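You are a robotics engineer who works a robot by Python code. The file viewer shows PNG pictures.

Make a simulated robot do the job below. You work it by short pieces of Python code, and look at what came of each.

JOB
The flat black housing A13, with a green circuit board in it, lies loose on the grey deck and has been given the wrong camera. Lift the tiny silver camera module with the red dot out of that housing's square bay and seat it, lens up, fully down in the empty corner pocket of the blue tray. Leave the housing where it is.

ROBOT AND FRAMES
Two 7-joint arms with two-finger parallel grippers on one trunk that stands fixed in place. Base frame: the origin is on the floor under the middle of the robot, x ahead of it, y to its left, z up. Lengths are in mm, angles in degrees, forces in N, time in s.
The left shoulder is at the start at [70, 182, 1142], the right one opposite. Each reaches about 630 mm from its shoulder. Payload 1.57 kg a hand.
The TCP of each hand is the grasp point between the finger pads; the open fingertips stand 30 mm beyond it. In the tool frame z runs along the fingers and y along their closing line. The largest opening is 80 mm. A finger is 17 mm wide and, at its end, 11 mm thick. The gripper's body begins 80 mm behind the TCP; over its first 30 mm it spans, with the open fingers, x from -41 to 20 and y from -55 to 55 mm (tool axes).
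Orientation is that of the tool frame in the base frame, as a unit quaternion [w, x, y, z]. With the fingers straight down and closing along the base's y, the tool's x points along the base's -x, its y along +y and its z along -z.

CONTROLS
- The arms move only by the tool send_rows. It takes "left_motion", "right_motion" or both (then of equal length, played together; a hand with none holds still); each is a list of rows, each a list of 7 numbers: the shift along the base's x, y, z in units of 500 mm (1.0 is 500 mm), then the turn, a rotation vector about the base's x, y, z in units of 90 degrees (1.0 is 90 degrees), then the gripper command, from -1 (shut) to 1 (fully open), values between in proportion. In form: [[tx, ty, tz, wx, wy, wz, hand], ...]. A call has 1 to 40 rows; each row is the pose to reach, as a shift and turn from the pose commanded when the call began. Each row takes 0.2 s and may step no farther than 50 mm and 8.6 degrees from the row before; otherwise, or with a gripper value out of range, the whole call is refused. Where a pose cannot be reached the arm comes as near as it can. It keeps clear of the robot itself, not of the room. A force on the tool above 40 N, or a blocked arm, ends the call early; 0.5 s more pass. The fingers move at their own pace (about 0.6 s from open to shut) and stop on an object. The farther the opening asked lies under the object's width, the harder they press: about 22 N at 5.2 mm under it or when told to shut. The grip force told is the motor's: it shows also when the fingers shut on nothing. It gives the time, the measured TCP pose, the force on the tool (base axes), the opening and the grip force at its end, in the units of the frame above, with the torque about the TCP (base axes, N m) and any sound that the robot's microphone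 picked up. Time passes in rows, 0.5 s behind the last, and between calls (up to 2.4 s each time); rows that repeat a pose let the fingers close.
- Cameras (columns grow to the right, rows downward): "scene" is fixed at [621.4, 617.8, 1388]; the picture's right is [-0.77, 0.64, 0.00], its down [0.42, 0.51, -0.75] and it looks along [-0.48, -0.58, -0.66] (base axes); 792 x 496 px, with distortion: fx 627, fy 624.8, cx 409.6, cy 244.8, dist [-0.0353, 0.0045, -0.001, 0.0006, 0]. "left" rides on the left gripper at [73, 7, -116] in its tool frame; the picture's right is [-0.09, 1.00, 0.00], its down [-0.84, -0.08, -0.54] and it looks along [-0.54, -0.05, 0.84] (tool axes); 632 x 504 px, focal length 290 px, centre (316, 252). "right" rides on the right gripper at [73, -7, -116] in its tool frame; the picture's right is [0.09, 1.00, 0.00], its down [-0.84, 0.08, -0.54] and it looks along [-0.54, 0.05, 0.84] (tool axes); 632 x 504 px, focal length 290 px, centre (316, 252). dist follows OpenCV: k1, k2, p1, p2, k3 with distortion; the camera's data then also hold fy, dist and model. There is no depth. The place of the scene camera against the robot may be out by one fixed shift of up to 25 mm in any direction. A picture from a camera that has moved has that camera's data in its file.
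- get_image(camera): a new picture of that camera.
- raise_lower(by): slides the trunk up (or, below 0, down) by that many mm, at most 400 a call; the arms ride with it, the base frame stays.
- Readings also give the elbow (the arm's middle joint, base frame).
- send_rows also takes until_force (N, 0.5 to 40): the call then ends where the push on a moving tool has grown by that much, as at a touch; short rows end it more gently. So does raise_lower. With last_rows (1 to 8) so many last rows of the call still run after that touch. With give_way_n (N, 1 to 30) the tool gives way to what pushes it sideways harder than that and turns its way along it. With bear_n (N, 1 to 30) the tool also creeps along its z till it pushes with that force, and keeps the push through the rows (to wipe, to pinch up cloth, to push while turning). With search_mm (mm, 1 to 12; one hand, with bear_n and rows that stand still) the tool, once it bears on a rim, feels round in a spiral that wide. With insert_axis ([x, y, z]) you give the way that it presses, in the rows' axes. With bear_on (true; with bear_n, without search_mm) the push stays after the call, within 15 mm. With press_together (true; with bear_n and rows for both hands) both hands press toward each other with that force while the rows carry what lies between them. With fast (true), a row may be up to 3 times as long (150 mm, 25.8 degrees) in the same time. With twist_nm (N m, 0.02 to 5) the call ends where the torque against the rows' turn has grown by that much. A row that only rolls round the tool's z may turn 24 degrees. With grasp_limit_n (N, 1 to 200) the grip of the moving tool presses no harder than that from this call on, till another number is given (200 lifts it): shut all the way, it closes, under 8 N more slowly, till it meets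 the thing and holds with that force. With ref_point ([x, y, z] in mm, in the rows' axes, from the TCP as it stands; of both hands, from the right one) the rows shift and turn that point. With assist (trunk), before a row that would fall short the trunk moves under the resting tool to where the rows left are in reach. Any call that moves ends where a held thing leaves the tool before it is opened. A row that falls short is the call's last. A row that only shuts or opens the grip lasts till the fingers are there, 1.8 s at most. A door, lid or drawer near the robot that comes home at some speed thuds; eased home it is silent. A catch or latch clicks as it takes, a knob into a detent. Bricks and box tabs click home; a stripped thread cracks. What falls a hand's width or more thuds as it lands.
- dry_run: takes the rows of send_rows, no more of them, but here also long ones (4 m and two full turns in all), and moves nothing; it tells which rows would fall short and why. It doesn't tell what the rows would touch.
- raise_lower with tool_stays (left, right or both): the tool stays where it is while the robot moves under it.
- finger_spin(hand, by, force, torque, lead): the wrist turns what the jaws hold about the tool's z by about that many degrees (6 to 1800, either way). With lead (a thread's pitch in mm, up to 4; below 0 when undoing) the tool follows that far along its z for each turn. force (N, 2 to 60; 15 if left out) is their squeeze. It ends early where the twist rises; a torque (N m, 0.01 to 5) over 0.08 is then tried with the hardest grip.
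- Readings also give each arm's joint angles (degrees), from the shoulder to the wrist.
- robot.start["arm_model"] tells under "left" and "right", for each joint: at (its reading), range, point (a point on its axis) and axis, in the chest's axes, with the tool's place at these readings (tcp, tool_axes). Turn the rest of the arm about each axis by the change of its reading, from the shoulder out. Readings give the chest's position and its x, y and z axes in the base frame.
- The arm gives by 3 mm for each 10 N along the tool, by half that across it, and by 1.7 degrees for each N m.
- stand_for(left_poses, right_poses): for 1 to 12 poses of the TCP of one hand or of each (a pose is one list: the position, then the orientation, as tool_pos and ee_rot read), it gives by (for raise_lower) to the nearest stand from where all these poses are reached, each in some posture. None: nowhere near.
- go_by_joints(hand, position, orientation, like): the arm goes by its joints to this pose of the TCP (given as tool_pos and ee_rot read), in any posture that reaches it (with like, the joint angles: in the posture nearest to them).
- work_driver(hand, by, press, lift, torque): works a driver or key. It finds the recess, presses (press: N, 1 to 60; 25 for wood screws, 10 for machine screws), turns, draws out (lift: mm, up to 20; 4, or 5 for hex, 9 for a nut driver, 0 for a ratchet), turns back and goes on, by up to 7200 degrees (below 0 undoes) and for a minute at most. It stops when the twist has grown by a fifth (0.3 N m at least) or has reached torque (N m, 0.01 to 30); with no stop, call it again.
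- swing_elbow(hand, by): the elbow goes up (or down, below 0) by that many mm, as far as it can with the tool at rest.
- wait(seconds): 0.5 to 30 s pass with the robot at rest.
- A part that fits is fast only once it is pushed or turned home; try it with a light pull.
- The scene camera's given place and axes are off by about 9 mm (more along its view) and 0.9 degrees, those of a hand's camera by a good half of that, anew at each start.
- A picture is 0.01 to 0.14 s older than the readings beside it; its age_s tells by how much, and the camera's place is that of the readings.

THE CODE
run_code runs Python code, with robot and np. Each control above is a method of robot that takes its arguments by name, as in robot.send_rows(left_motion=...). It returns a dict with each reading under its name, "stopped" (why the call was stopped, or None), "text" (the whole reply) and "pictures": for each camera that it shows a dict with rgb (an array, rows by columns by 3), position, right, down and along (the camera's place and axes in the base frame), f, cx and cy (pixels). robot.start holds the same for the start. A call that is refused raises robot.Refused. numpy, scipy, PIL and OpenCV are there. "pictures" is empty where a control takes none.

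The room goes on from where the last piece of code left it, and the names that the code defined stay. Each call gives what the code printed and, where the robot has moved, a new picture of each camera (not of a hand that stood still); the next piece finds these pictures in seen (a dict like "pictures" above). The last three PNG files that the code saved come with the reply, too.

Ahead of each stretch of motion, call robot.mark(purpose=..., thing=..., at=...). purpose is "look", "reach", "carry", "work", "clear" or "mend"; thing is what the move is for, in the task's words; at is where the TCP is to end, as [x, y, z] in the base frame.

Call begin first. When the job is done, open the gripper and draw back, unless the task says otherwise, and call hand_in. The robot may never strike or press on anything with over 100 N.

Request:
begin()

```text
The code runs in /workdir/runs/start0.
time_s: 0.0
left_tool_pos: [233.1, 300.3, 1091.6]
left_ee_rot: [0.0, 0.0, 1.0, -0.001]
left_wrist_force: [0.2, 0.2, -0.7]
left_ft_torque: [-0.03, 0.01, -0.01]
left_opening: 80.2
left_finger_force: 0.1
left_joint angles: [20.8, 114.1, 10.5, 117.6, 126.4, -105.6, 30.6]
left_elbow: [56.8, 379.8, 1236.0]
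right_tool_pos: [329.6, 14.5, 1104.5]
right_ee_rot: [0.0, 0.0, 1.0, 0.0]
right_wrist_force: [-0.1, -0.3, 0.9]
right_ft_torque: [0.0, -0.01, 0.03]
right_opening: 79.8
right_finger_force: 0.0
right_joint angles: [113.4, 1.2, -74.0, 72.3, -71.2, 111.6, -101.8]
right_elbow: [270.4, -167.4, 1232.2]
trunk travel left (down, up): [-779.0, 161.0]
chest position: [1.2, 2.2, 1141.3]
chest axes: [[1.0, 0.0004, -0.0019], [-0.0004, 1.0, -0.0017], [0.0019, 0.0017, 1.0]]
at 0 s; pictures: scene, right, left
```

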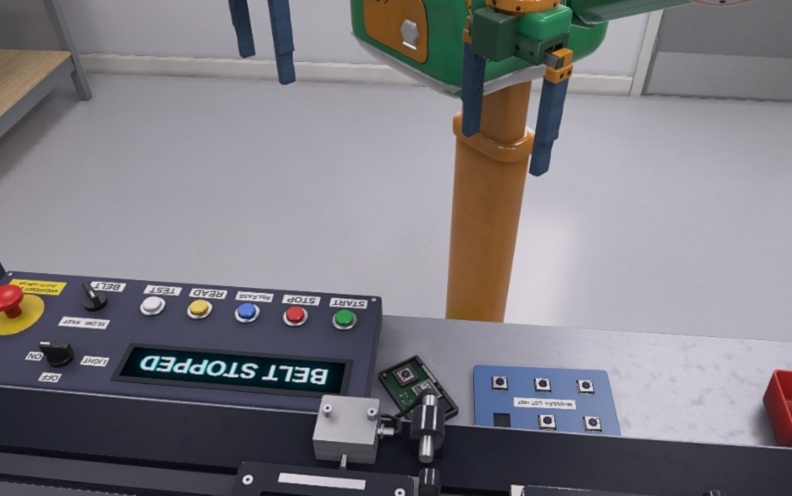

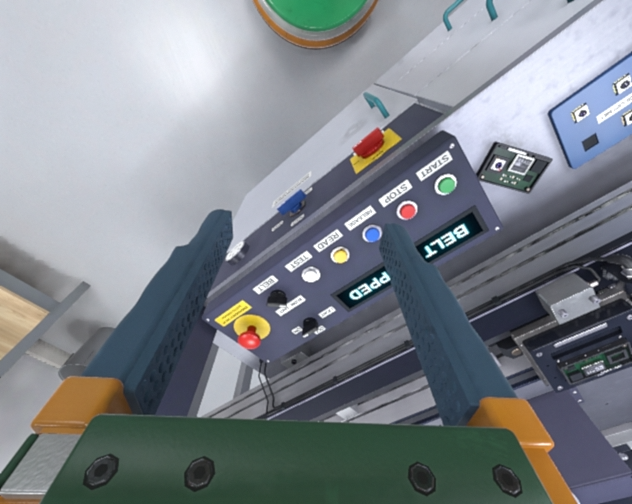

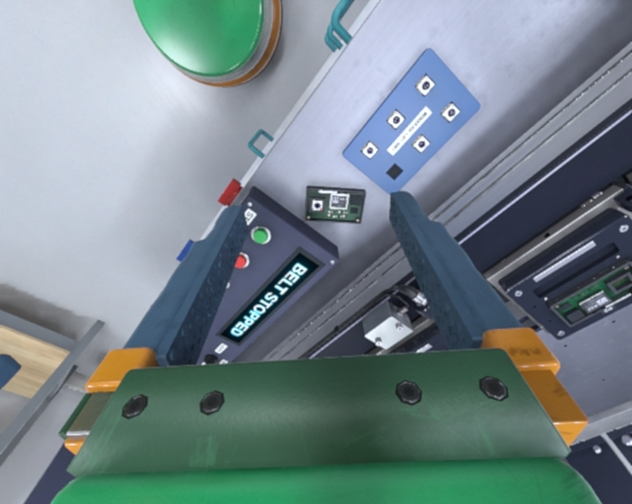

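```python
import numpy as np, cv2
from PIL import Image
S=robot.start
print(S.keys())
for k,p in S['pictures'].items():
    print(k,{a:(b if a!='rgb' else b.shape) for a,b in p.items()})
print(S['arm_model']['left'])
def crop(p,box,s,name):
    im=Image.fromarray(p['rgb'] if isinstance(p,dict) else p).crop(box)
    im=im.resize((im.width*s,im.height*s),Image.BICUBIC); im.save(name)
P=S['pictures']
crop(P['scene'],(360,330,640,450),5,'a.png')
crop(P['left'],(290,30,500,240),5,'b.png')
crop(P['right'],(460,60,632,210),6,'c.png')
```

```text
dict_keys(['stopped', 'text', 'time_s', 'left_tool_pos', 'left_ee_rot', 'left_wrist_force', 'left_ft_torque', 'left_opening', 'left_finger_force', 'left_joint angles', 'left_elbow', 'right_tool_pos', 'right_ee_rot', 'right_wrist_force', 'right_ft_torque', 'right_opening', 'right_finger_force', 'right_joint angles', 'right_elbow', 'trunk travel left (down, up)', 'chest position', 'chest axes', 'pictures', 'arm_model'])
scene {'position': array([ 621.4,  617.8, 1388. ]), 'right': array([-0.7707,  0.6372,  0.    ]), 'down': array([ 0.4216,  0.5099, -0.7498]), 'along': array([-0.4778, -0.5779, -0.6617]), 'f': 627.0, 'cx': 409.6, 'cy': 244.8, 'fy': 624.8, 'dist': array([-0.0353,  0.0045, -0.001 ,  0.0006,  0.    ]), 'model': 'radial', 'age_s': 0.094, 'rgb': (496, 792, 3)}
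right {'position': array([ 256.3,    6.5, 1221.5]), 'right': array([-0.0924,  0.9957, -0.001 ]), 'down': array([0.8367, 0.0782, 0.5421]), 'along': array([ 0.5398,  0.0493, -0.8404]), 'f': 290.5, 'cx': 316.0, 'cy': 252.0, 'age_s': 0.027, 'rgb': (504, 632, 3)}
left {'position': array([ 161.4,  307.4, 1208.5]), 'right': array([ 8.980e-02,  9.959e-01, -6.000e-04]), 'down': array([ 0.8372, -0.0751,  0.5416]), 'along': array([ 0.5394, -0.0491, -0.8406]), 'f': 290.5, 'cx': 316.0, 'cy': 252.0, 'age_s': 0.032, 'rgb': (504, 632, 3)}
{'at': [20.8, 114.1, 10.49, 117.61, 126.38, -105.6, 30.6], 'range': [[-66.0, 170.0], [-23.0, 147.0], [-147.0, 147.0], [2.0, 144.0], [-164.0, 164.0], [-115.0, 115.0], [-172.0, 172.0]], 'point': [[67.8, 127.8, 0.2], [67.8, 180.1, 0.2], [58.3, 239.8, 25.3], [55.3, 377.6, 95.2], [114.7, 363.3, 125.5], [228.4, 296.3, 162.7], [228.6, 296.4, 107.7]], 'axis': [[0.0, -1.0, -0.0017], [0.9341, -0.0006, 0.3569], [0.1457, -0.9122, -0.383], [0.4905, 0.4028, -0.7728], [-0.8289, 0.4894, -0.271], [-0.5075, -0.8616, -0.0036], [-0.0037, -0.0021, 1.0]], 'slides': [False, False, False, False, False, False, False], 'tcp': [229.2, 296.7, -47.3], 'tool_axes': [[-1.0, -0.0017, -0.0037], [-0.0017, 1.0, 0.0021], [0.0037, 0.0021, -1.0]]}
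at 0 s; pictures: a.png, b.png, c.png
```

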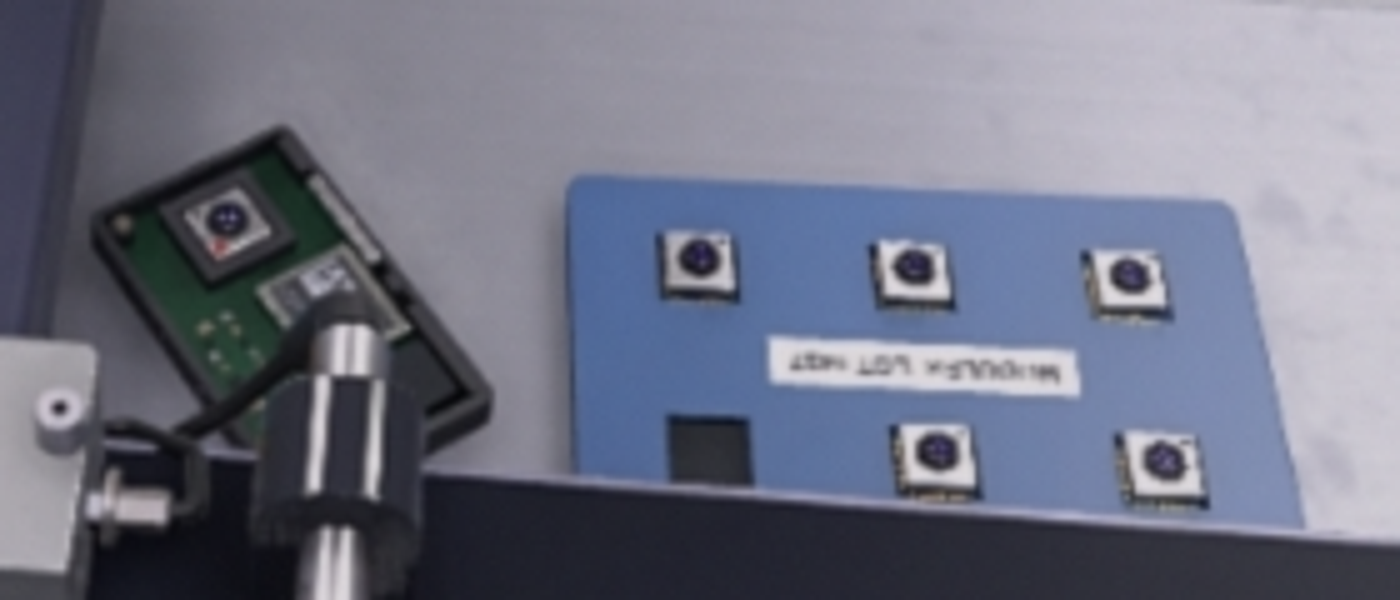

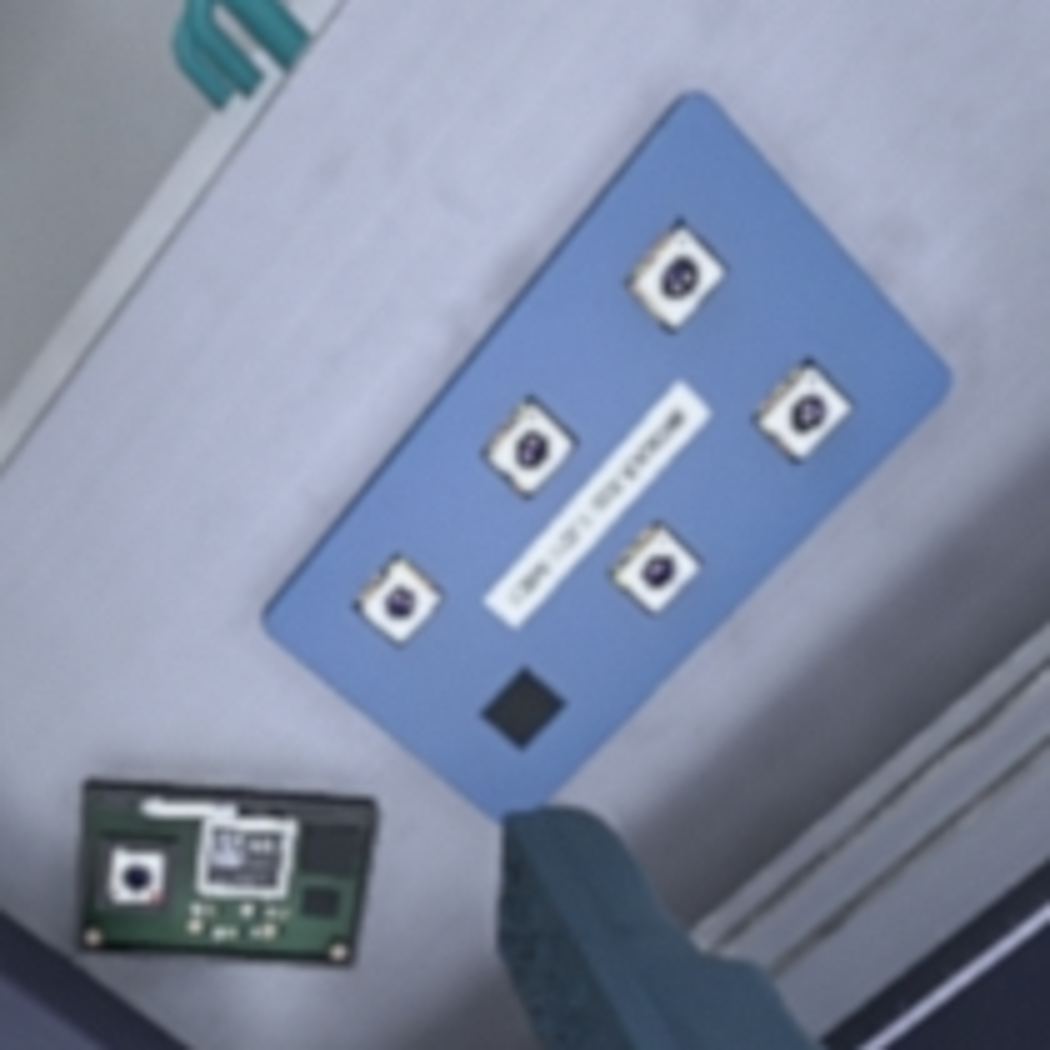

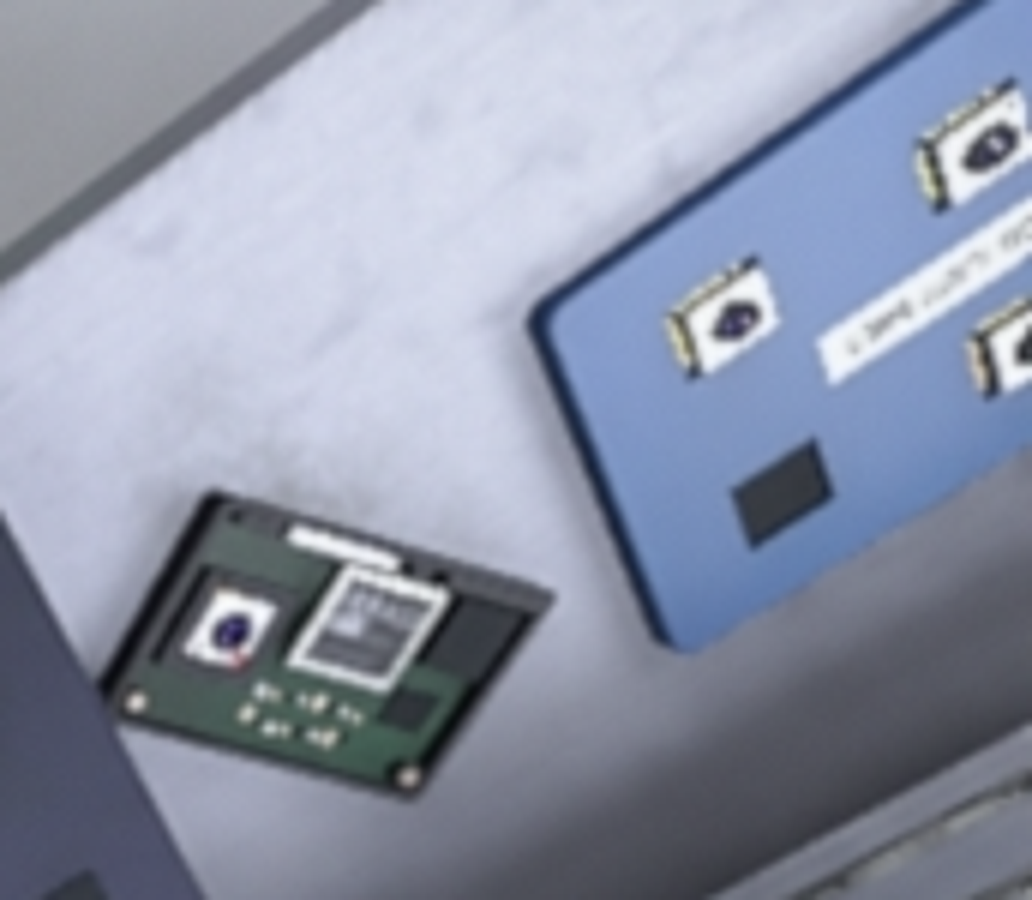

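```python
def ray(p,u,v):
    if 'dist' in p and p.get('dist') is not None:
        K=np.array([[p['f'],0,p['cx']],[0,p['fy'],p['cy']],[0,0,1]])
        x,y=cv2.undistortPoints(np.array([[[u,v]]],float),K,np.array(p['dist']))[0,0]
    else:
        x=(u-p['cx'])/p['f']; y=(v-p['cy'])/p['f']
    d=x*np.array(p['right'])+y*np.array(p['down'])+np.array(p['along'])
    return np.array(p['position'],float),d/np.linalg.norm(d)
def tri(rs):
    A=np.zeros((3,3));b=np.zeros(3)
    for o,d in rs:
        M=np.eye(3)-np.outer(d,d);A+=M;b+=M@o
    X=np.linalg.solve(A,b)
    return X,[round(float(np.linalg.norm(np.cross(X-o,d))),1) for o,d in rs]
def onz(p,u,v,z):
    o,d=ray(p,u,v); return o+d*(z-o[2])/d[2]
np.set_printoptions(precision=2,suppress=True)
sc=lambda x,y:(360+x/5,330+y/5); le=lambda x,y:(290+x/5,30+y/5); ri=lambda x,y:(460+x/6,60+y/6)
pts={'lens':(sc(228,217),le(136,877),ri(231,632)),
'm1':(sc(700,257),le(400,602),ri(737,320)),
'm2':(sc(913,266),le(532,451),ri(992,150)),
'pocket':(sc(709,452),le(523,708),ri(782,493)),
'trayc':(sc(570,178),le(263,620),ri(540,312)),
'screw':(sc(122,225),le(94,936),ri(135,701)),
'hc':(sc(283,127),le(86,780),ri(212,490)),
}
for k,(a,b,c) in pts.items():
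    rs=[ray(P['scene'],*a),ray(P['left'],*b),ray(P['right'],*c)]
    print(k,tri(rs),tri(rs[1:]),tri(rs[:2]))
for k,(a,b) in {'m3':(sc(1129,274),le(679,278)),'m5':(sc(937,451),le(658,571)),'m6':(sc(1165,459),le(807,413))}.items():
    print(k,tri([ray(P['scene'],*a),ray(P['left'],*b)]))
crop(P['scene'],(240,280,660,496),3,'a.png')
crop(P['left'],(220,150,520,370),4,'b.png')
crop(P['right'],(400,110,632,400),4,'c.png')
```

```text
lens (array([346.76, 283.38, 801.64]), [7.0, 11.7, 7.8]) (array([354.9 , 293.2 , 776.69]), [4.5, 4.5]) (array([342.78, 285.92, 805.51]), [8.6, 8.6])
m1 (array([271.47, 361.61, 805.29]), [7.0, 11.6, 6.9]) (array([274.84, 376.16, 780.19]), [4.0, 4.0]) (array([268.54, 363.13, 809.46]), [8.8, 8.8])
m2 (array([236.46, 394.3 , 806.88]), [6.9, 11.6, 6.6]) (array([237.65, 411.17, 781.17]), [3.8, 3.8]) (array([234.03, 395.51, 811.3 ]), [8.8, 8.8])
pocket (array([304.77, 396.81, 801.76]), [6.8, 11.9, 7.5]) (array([310.87, 414.5 , 774.26]), [3.9, 3.9]) (array([301.39, 398.31, 805.99]), [8.7, 8.7])
trayc (array([274.65, 324.09, 797.78]), [7.8, 12.4, 6.9]) (array([278.32, 337.29, 771.02]), [3.6, 3.6]) (array([272.01, 326.34, 803.11]), [9.5, 9.5])
screw (array([366.08, 268.43, 799.53]), [7.0, 11.6, 7.6]) (array([375.2 , 277.37, 774.79]), [4.2, 4.2]) (array([362.15, 271.21, 803.39]), [8.5, 8.5])
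hc (array([317.12, 269.44, 795.68]), [8.3, 13.1, 7.8]) (array([324.1 , 279.92, 767.2 ]), [3.9, 3.9]) (array([313.67, 272.77, 801.36]), [9.9, 9.9])
m3 (array([198.93, 427.64, 812.68]), [8.7, 8.7])
m5 (array([266.13, 430.41, 810.96]), [8.6, 8.6])
m6 (array([230.95, 462.6 , 812.57]), [8.4, 8.4])
at 0 s; pictures: a.png, b.png, c.png
```

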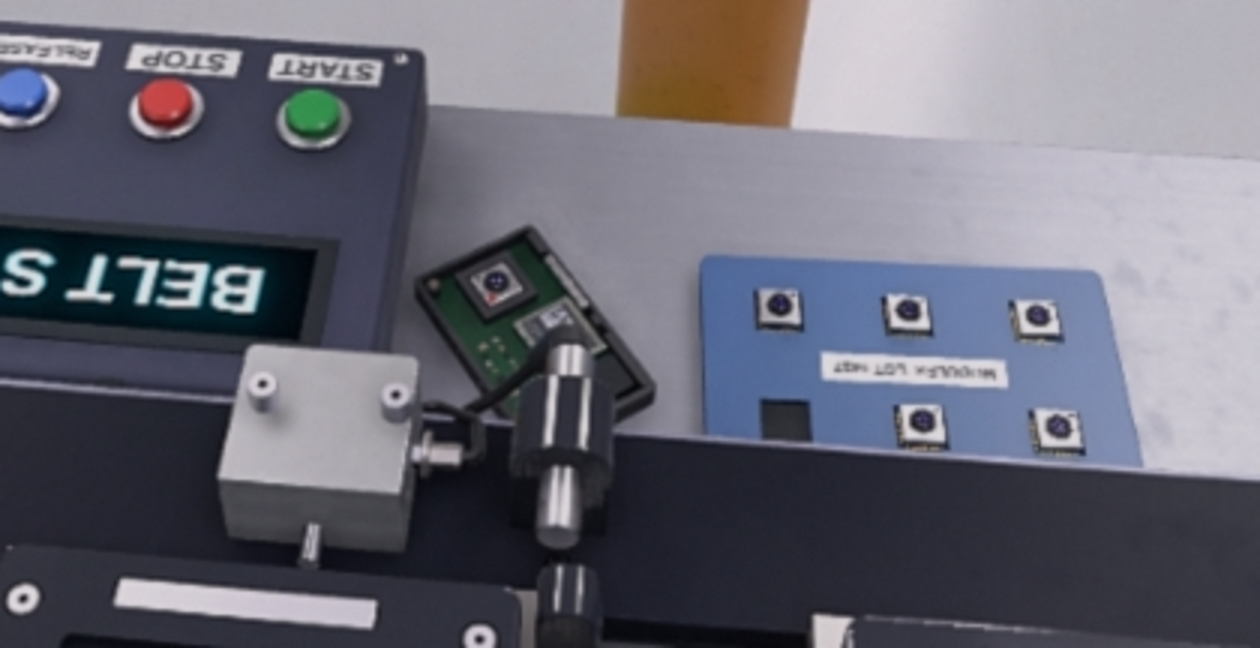

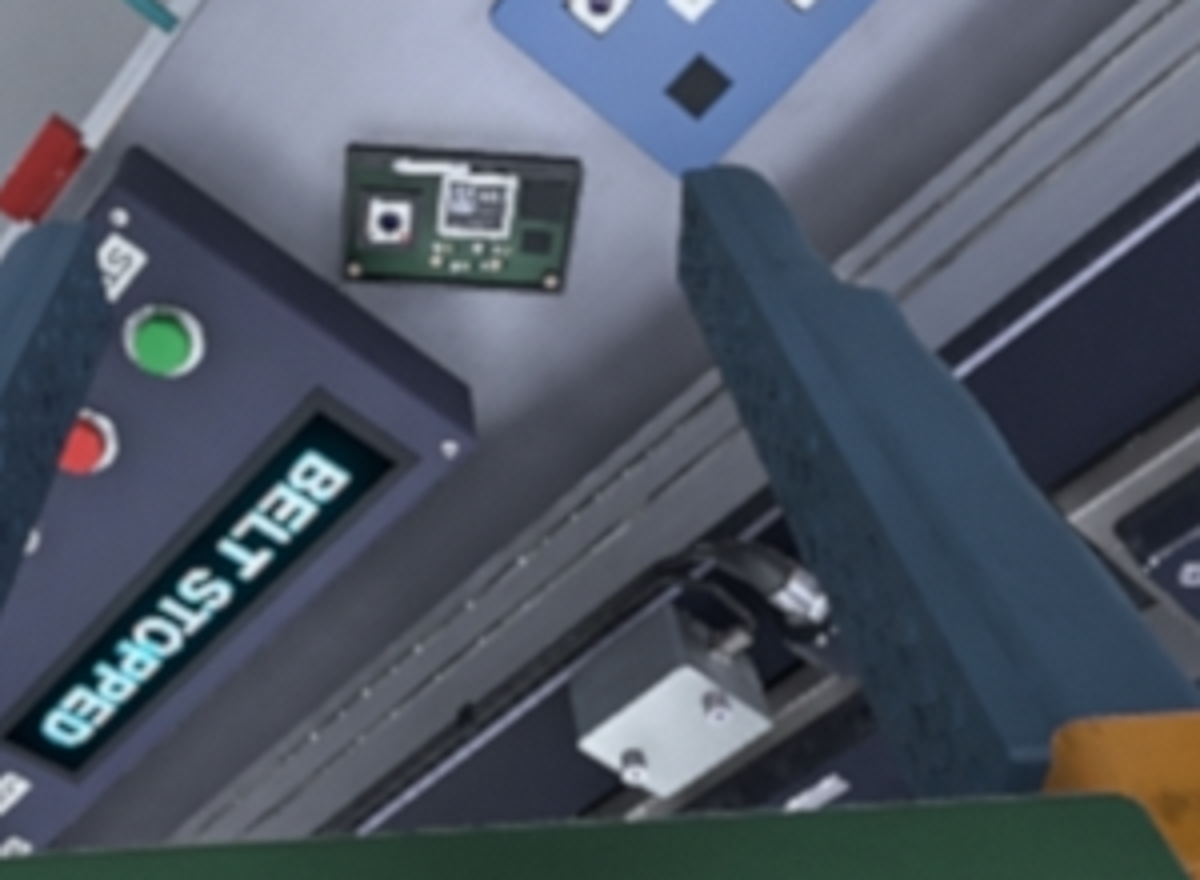

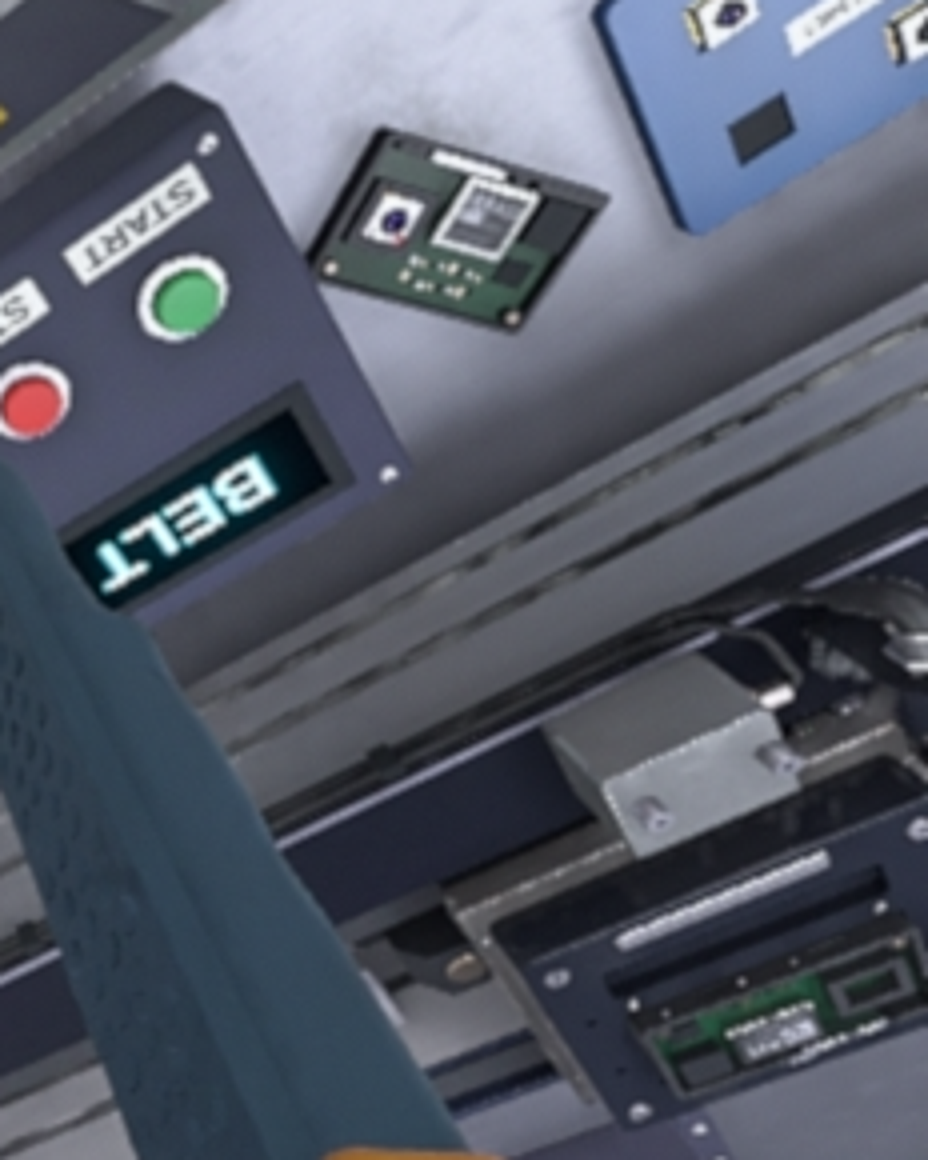

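```python
def proj(p,X):
    d=np.array(X,float)-p['position']
    x=d@p['right']/(d@p['along']); y=d@p['down']/(d@p['along'])
    if p.get('dist') is not None:
        k1,k2,p1,p2,k3=p['dist']; r2=x*x+y*y; s=1+k1*r2+k2*r2*r2
        x,y=x*s+2*p1*x*y+p2*(r2+2*x*x), y*s+p1*(r2+2*y*y)+2*p2*x*y
    return np.stack([p['f']*x+p['cx'],p.get('fy',p['f'])*y+p['cy']],-1)
for h in ('left','right'):
    T=np.array(S[h+'_tool_pos'])
    for s in (-1,1):
        print(h,s,'scene',proj(P['scene'],T+[0,s*45.5,-30]),'own',[proj(P[h],T+[a,s*b,-30]) for a in (-8.5,8.5) for b in (40,51)])
crop(P['scene'],(440,20,600,190),6,'a.png')
crop(P['scene'],(210,0,320,100),8,'b.png')
crop(P['left'],(170,170,470,290),5,'c.png')
l4=lambda x,y:(220+x/4,150+y/4); r4=lambda x,y:(400+x/4,110+y/4); s3=lambda x,y:(240+x/3,280+y/3)
for k,(a,b,c) in {'panel screw near':(s3(402,59),l4(120,216),r4(208,145)),'start':(s3(313,112),l4(162,343),r4(186,300)),'blockA':(s3(262,384),l4(636,772),r4(656,818)),'blockB':(s3(396,396),l4(720,712),r4(786,765))}.items():
    rs=[ray(P['scene'],*a),ray(P['left'],*b),ray(P['right'],*c)]
    print(k,tri(rs),tri(rs[1:]))
print('panel screw far',tri([ray(P['left'],*l4(450,448)),ray(P['right'],*r4(390,474))]))
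```

```text
left -1 scene [479.25 138.51] own [array([241.25, 210.01]), array([221.66, 211.64]), array([247.92, 236.74]), array([229.38, 238.2 ])]
left 1 scene [550.73 180.38] own [array([387.77, 197.76]), array([408.49, 196.02]), array([386.47, 225.81]), array([406.03, 224.26])]
right -1 scene [246.76  56.31] own [array([246.21, 200.22]), array([225.63, 198.44]), array([247.32, 227.96]), array([227.88, 226.37])]
right 1 scene [287.74  84.33] own [array([391.75, 212.79]), array([411.21, 214.47]), array([384.98, 239.2 ]), array([403.41, 240.71])]
panel screw near (array([322.05, 191.93, 832.69]), [6.9, 10.4, 6.8]) (array([327.71, 196.37, 812.98]), [4.3, 4.3])
start (array([370.15, 198.42, 840.34]), [6.9, 10.8, 7.3]) (array([378.53, 203.22, 820.11]), [4.6, 4.6])
blockA (array([489.04, 354.52, 949.17]), [6.2, 11.3, 8.8]) (array([507.29, 368.17, 931.37]), [4.4, 4.4])
blockB (array([462.75, 381.02, 949.54]), [6.2, 11.6, 8.9]) (array([479.33, 396.37, 931.67]), [5.0, 5.0])
panel screw far (array([443.01, 310.88, 812.49]), [4.6, 4.6])
at 0 s; pictures: a.png, b.png, c.png
```

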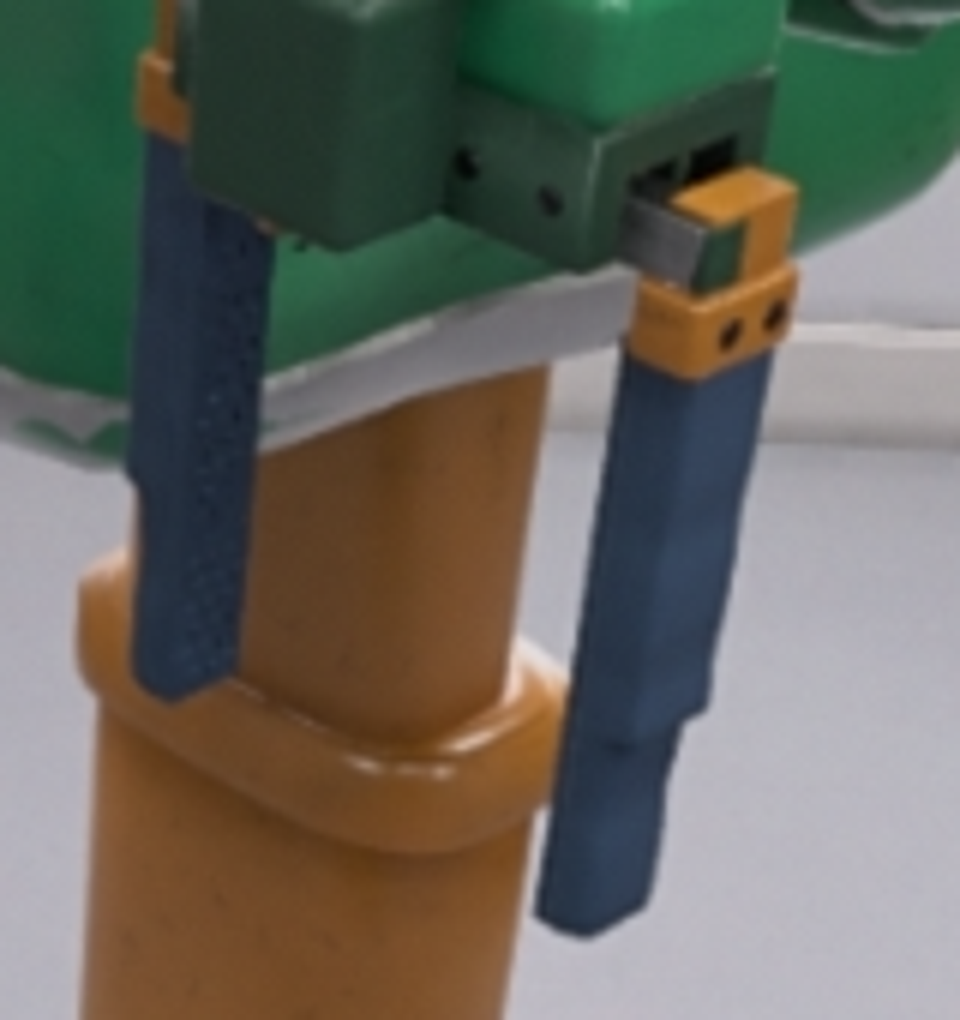

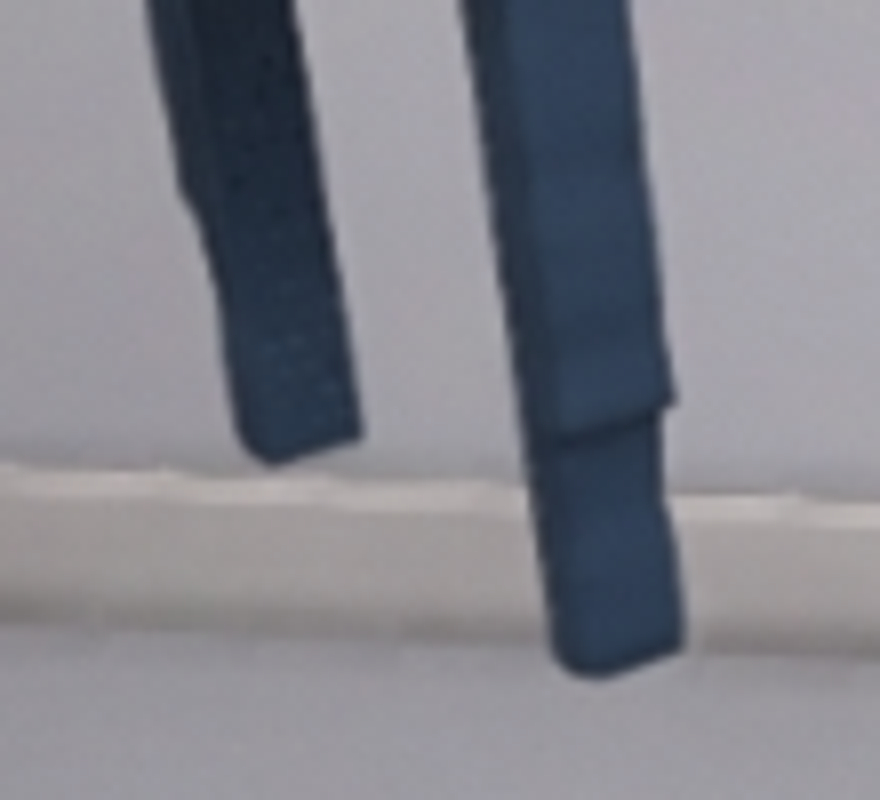

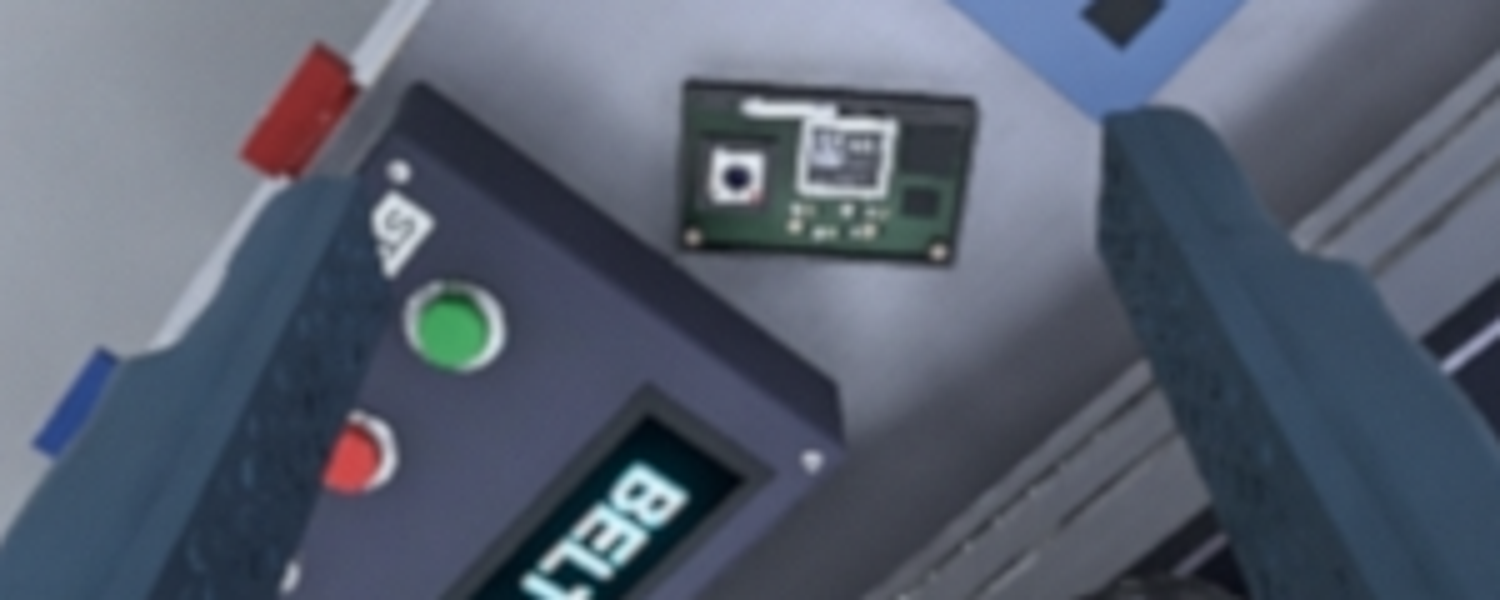

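```python
from scipy.spatial.transform import Rotation as Rot
for nm,cs in {'housing':[(86,780),(377,798),(352,966),(79,951)],'pocket':[(526,665),(567,704),(522,751),(480,713)],'mods':[(400,602),(679,278),(807,413),(523,708)]}.items():
    Q=np.array([onz(P['left'],*le(*c),782) for c in cs]); print(nm,Q)
    for i in range(4):
        d=Q[(i+1)%4]-Q[i]; print('  ',round(np.linalg.norm(d),1),round(np.degrees(np.arctan2(d[1],d[0])),1))
def Rq(q): return Rot.from_quat([q[1],q[2],q[3],q[0]])
R0=Rq([0,0,1,0])
def Ryaw(a): return Rot.from_euler('z',a,degrees=True)*R0
cmd={'p':np.array(S['left_tool_pos'],float),'R':Rq(S['left_ee_rot']),'o':80.}
def g(o): return float(np.clip(o/40-1,-1,1))
def mkrows(p,R,o,n,ease=True):
    dp=np.array(p,float)-cmd['p']; rv=(R*cmd['R'].inv()).as_rotvec(degrees=True)
    rows=[]
    for i in range(1,n+1):
        t=i/n; s=(1-np.cos(np.pi*t))/2 if ease else t
        rows.append([*map(float,dp*s/500),*map(float,rv*s/90),g(cmd['o']+(o-cmd['o'])*s)])
    return rows
def move(p,R,o,n,ease=True,**kw):
    r=robot.send_rows(left_motion=mkrows(p,R,o,n,ease),**kw)
    cmd.update(p=np.array(p,float),R=R,o=o)
    print(r['stopped'],{k:r[k] for k in r if k.startswith('left')})
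    return r
print(robot.dry_run(left_motion=mkrows([345,291,900],Ryaw(-8),44,9))['text'])
def qq(R):
    x,y,z,w=R.as_quat(); return [w,x,y,z]
print(robot.stand_for(left_poses=[[352,290,805]+qq(Ryaw(-8)),[309,410,805]+qq(Ryaw(46))])['text'])
print(robot.dry_run(left_motion=mkrows([309,410,805],Ryaw(46),44,14))['text'])
```

```text
housing [[314.75 279.87 782.  ]
 [328.45 368.18 782.  ]
 [385.59 360.12 782.  ]
 [372.12 271.45 782.  ]]
   89.4 81.2
   57.7 -8.0
   89.7 -98.6
   58.0 171.7
pocket [[291.63 411.38 782.  ]
 [304.29 424.12 782.  ]
 [317.5  411.65 782.  ]
 [304.7  398.59 782.  ]]
   18.0 45.2
   18.2 -43.3
   18.3 -134.4
   18.3 135.6
mods [[270.41 374.59 782.  ]
 [196.15 444.62 782.  ]
 [230.95 482.19 782.  ]
 [304.33 411.22 782.  ]]
   102.1 136.7
   51.2 47.2
   102.1 -44.0
   49.9 -132.8
every row is in reach
by: -100.0
every row is in reach
at 0 s; pictures: scene
```

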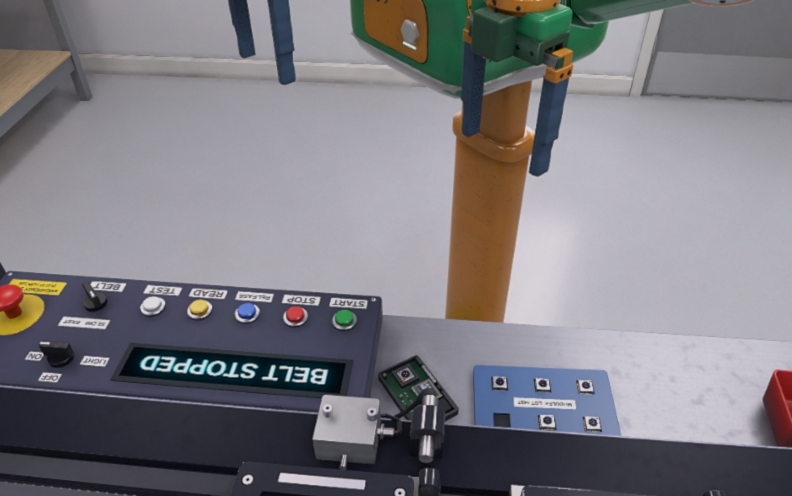

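```python
for p,a in (([352,290,805],-8),([360,295,790],-8),([352,290,805],82),([315,415,790],46),([380,300,770],-8)):
    print(p,a,robot.dry_run(left_motion=mkrows(p,Ryaw(a),44,20))['text'],'|',robot.stand_for(left_poses=[p+qq(Ryaw(a))])['text'])
```

```text
[352, 290, 805] -8 every row is in reach | by: 0.0
[360, 295, 790] -8 left hand would fall short: row 18, 19, 20 (row 18: joint 1, 2 at its end (1 is at the shoulder); short by 12.0 mm and 0.0 degrees; another posture of the arm reaches the last pose; with assist the robot looks for a place from which the rows are in reach) | by: -100.0
[352, 290, 805] 82 left hand would fall short: row 20 (row 20: joint 1, 2 at its end (1 is at the shoulder); short by 3.0 mm and 1.0 degrees; another posture of the arm reaches the last pose; with assist the robot looks for a place from which the rows are in reach) | by: 0.0
[315, 415, 790] 46 every row is in reach | by: -100.0
[380, 300, 770] -8 left hand would fall short: row 16, 17, 18, 19, 20 (row 16: joint 1, 2 at its end (1 is at the shoulder); short by 14.0 mm and 0.0 degrees; another posture of the arm reaches the last pose; with assist the robot looks for a place from which the rows are in reach) | by: -100.0
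at 0 s; pictures: scene
```

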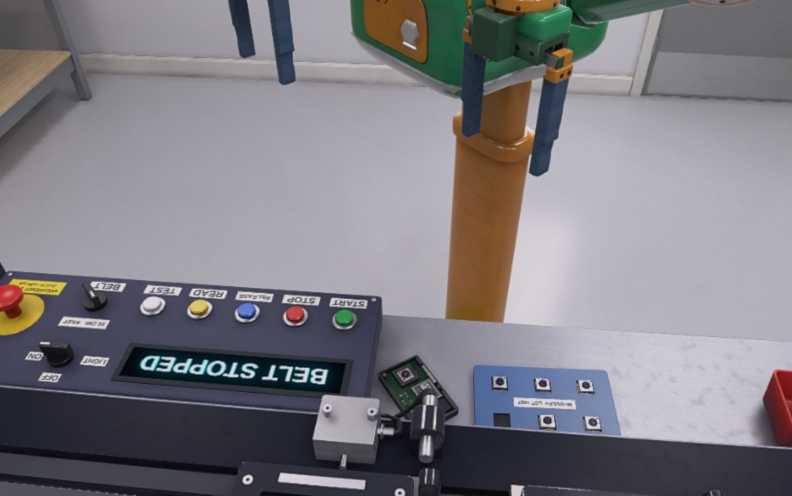

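```python
views=[dict(pic=P['left'],p=np.array(S['left_tool_pos']),q=S['left_ee_rot'],o=S['left_opening'])]
sviews=[dict(pic=P['scene'],r=S)]
rviews=[P['right']]
robot.mark(purpose='reach',thing='camera module with the red dot',at=[233,300,982])
r=robot.raise_lower(by=-110)
print(r['text'])
def snap(n=4):
    rs=[robot.get_image(camera='left') for i in range(n)]
    pic=dict(rs[-1]['pictures']['left'])
    pic['rgb']=np.mean([x['pictures']['left']['rgb'] for x in rs],0).round().astype(np.uint8)
    ss=[robot.get_image(camera='scene') for i in range(n)]
    sp=dict(ss[-1]['pictures']['scene'])
    sp['rgb']=np.mean([x['pictures']['scene']['rgb'] for x in ss],0).round().astype(np.uint8)
    return pic,sp,rs[-1]
pic,sp,rr=snap()
print(rr['text'], rr.keys())
views.append(dict(pic=pic,p=np.array(r['left_tool_pos']),q=r['left_ee_rot'],o=r['left_opening']))
sviews.append(dict(pic=sp,r=r))
rviews.append(robot.get_image(camera='right')['pictures']['right'])
print({a:b for a,b in pic.items() if a!='rgb'})
cmd['p']=cmd['p']+[0,0,-110]
```

```text
time_s: 1.9
left_tool_pos: [231.9, 301.6, 982.2]
left_ee_rot: [0.0, 0.0, 1.0, -0.001]
left_wrist_force: [1.6, 0.4, 0.0]
left_ft_torque: [0.01, -0.02, 0.03]
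left_opening: 80.2
left_finger_force: 0.0
left_joint angles: [20.8, 114.2, 10.4, 117.5, 126.5, -105.6, 30.5]
left_elbow: [57.3, 379.6, 1126.8]
right_tool_pos: [328.4, 12.9, 996.1]
right_ee_rot: [-0.001, 0.0, 1.0, 0.0]
right_wrist_force: [-0.1, 0.8, -0.2]
right_ft_torque: [0.0, 0.01, -0.01]
right_opening: 79.8
right_finger_force: 0.1
right_joint angles: [113.5, 1.2, -74.0, 72.3, -71.1, 111.6, -101.9]
right_elbow: [268.4, -164.7, 1121.3]
trunk travel left (down, up): [-669.0, 271.0]
chest position: [1.5, 1.1, 1031.0]
chest axes: [[1.0, 0.0, -0.0017], [0.0, 1.0, -0.0016], [0.0017, 0.0016, 1.0]]
taken dict_keys(['stopped', 'text', 'taken', 'pictures'])
{'position': array([ 159.2,  306.4, 1100.3]), 'right': array([ 0.09,  1.  , -0.  ]), 'down': array([ 0.84, -0.07,  0.54]), 'along': array([ 0.54, -0.05, -0.84]), 'f': 290.5, 'cx': 316.0, 'cy': 252.0, 'age_s': 0.025}
at 2 s; pictures: scene, right, left
```

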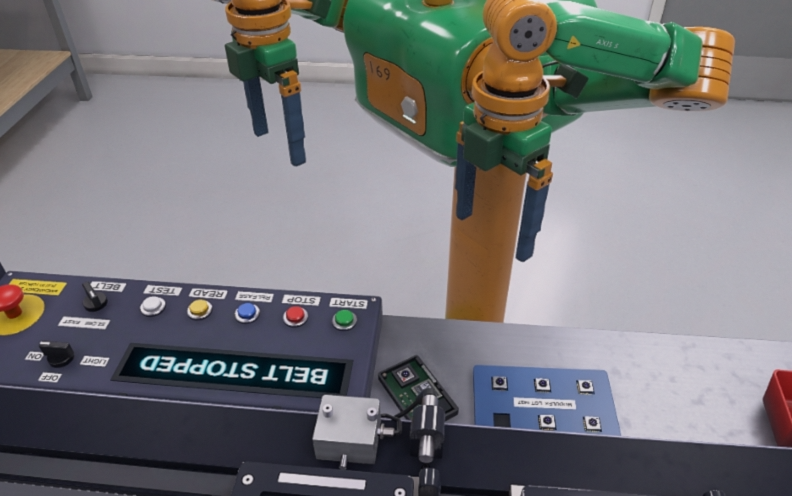

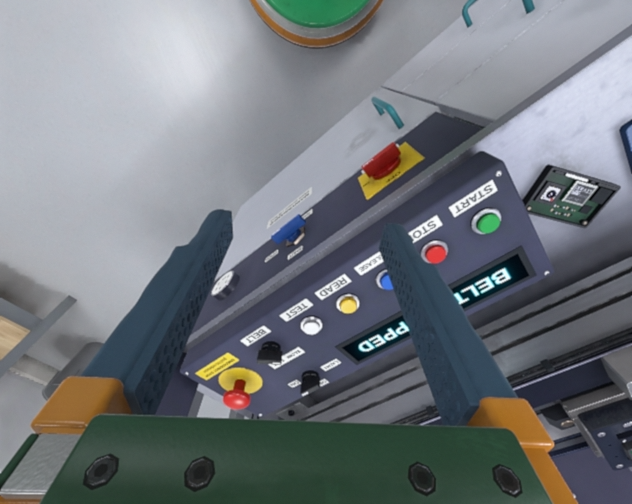

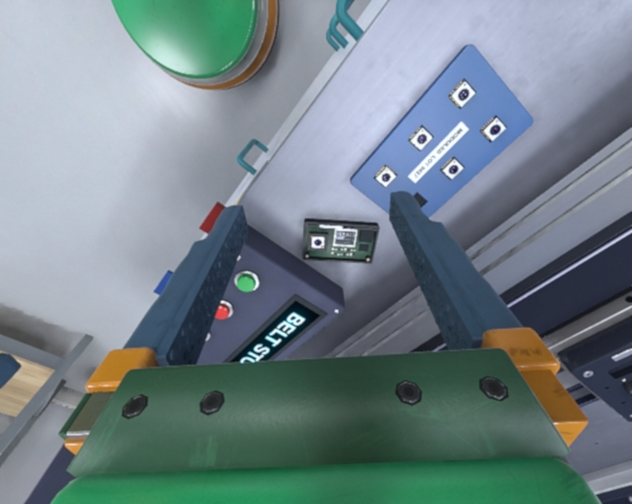

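```python
def rec(r):
    pic,sp,rr=snap()
    views.append(dict(pic=pic,p=np.array(r['left_tool_pos']),q=r['left_ee_rot'],o=r['left_opening'],cp=cmd['p'].copy(),cR=cmd['R'],r=r))
    sviews.append(dict(pic=sp,r=r))
    print(len(views)-1,pic['position'])
    return pic,sp
views[0].update(cp=np.array(S['left_tool_pos']),cR=cmd['R'],r=S); views[1].update(cp=cmd['p'].copy(),cR=cmd['R'],r=r)
print(tri([ray(views[0]['pic'],317.2,205.4),ray(views[1]['pic'],318,242)]))
robot.mark(purpose='reach',thing='camera module with the red dot',at=[347,290,890])
r=move([347,290,890],Ryaw(-8.3),36,8)
pic,sp=rec(r)
crop(pic,(230,60,480,260),5,'a.png')
crop(sp,(330,230,640,450),4,'b.png')
```

```text
(array([346.26, 292.03, 785.6 ]), [0.3, 0.3])
None {'left_tool_pos': [345.5, 289.4, 891.1], 'left_ee_rot': [0.001, 0.07, 0.998, 0.001], 'left_wrist_force': [-0.6, 1.1, -0.4], 'left_ft_torque': [-0.01, -0.01, -0.05], 'left_opening': 37.5, 'left_finger_force': 0.0, 'left_joint angles': [-28.3, 127.4, 23.0, 101.4, 120.5, -74.5, 15.8], 'left_elbow': [158.0, 350.4, 1145.2], "left joints allow a turn about the tool's z of": [190.0, -170.0]}
2 [ 273.2  306.7 1007.7]
at 5 s; pictures: scene, left, a.png, b.png
```

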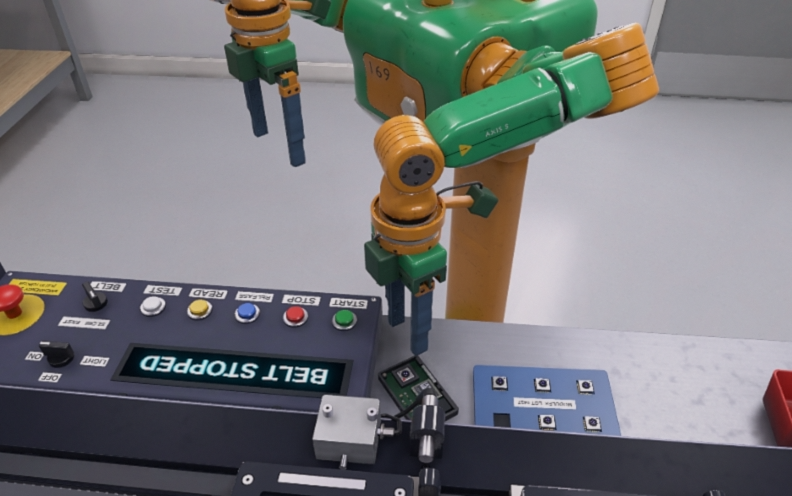

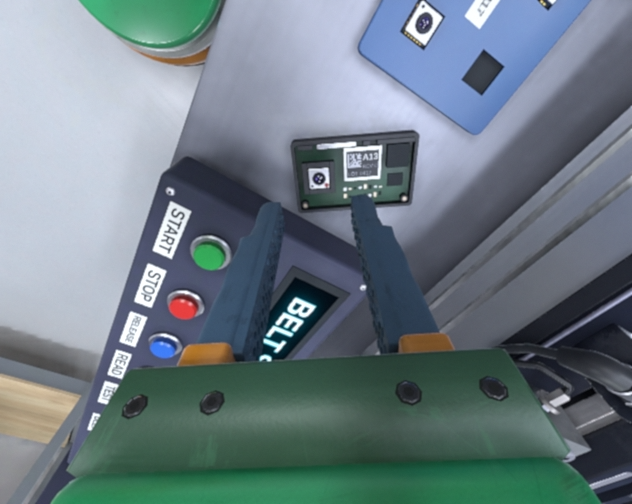

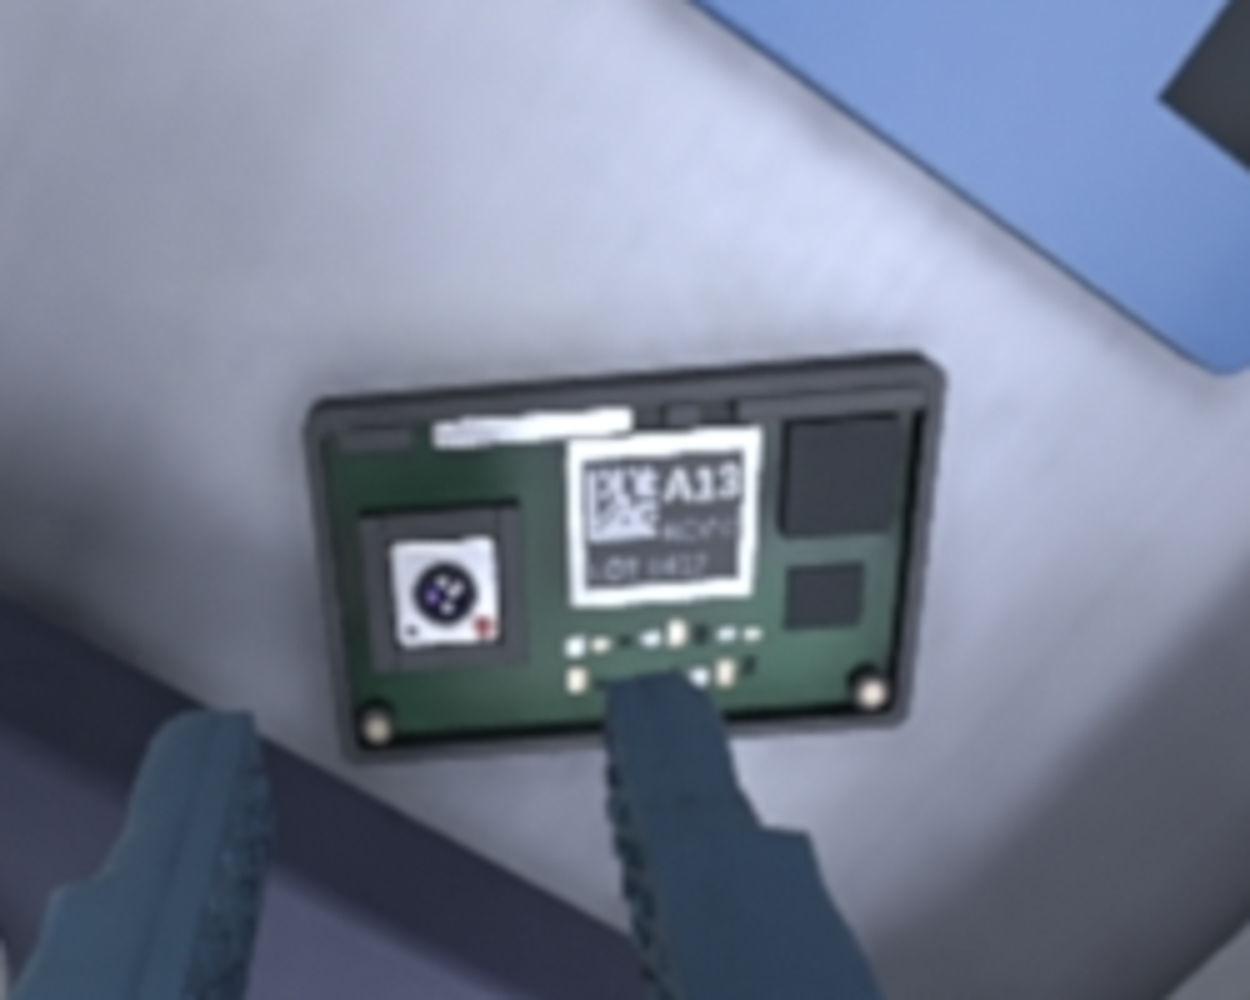

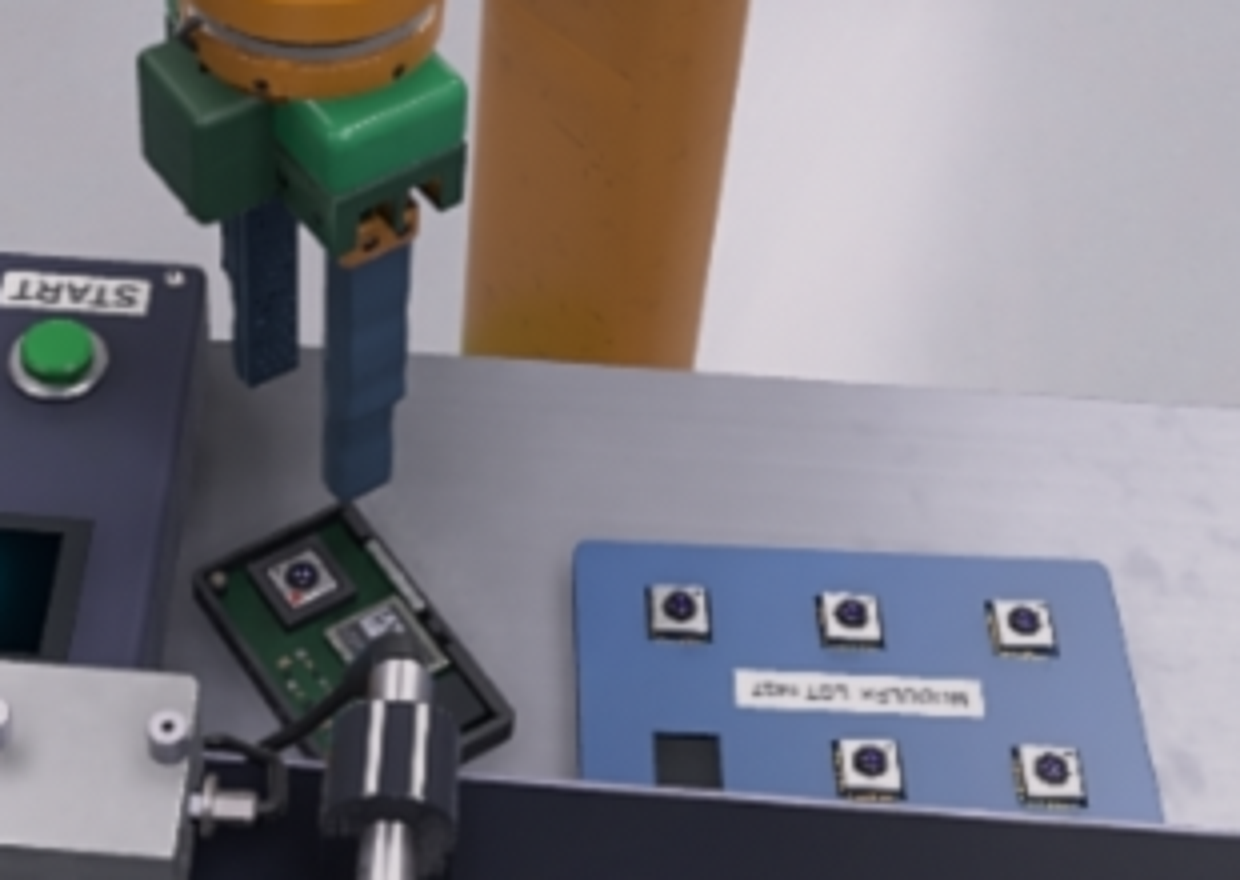

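```python
def cropg(p,box,s,name,gam=0.7):
    a=p['rgb'] if isinstance(p,dict) else p
    a=(255*(a/255.)**gam).astype(np.uint8)
    im=Image.fromarray(a).crop(box); im=im.resize((im.width*s,im.height*s),Image.LANCZOS); im.save(name)
cropg(views[2]['pic'],(285,120,425,220),10,'a.png')
sm=np.mean([v['pic']['rgb'] for v in sviews[1:]],0)
cropg(sm,(370,345,470,425),14,'b.png')
cropg(views[1]['pic'],(295,210,385,270),14,'c.png')
```

```text
at 5 s; pictures: a.png, b.png, c.png
```

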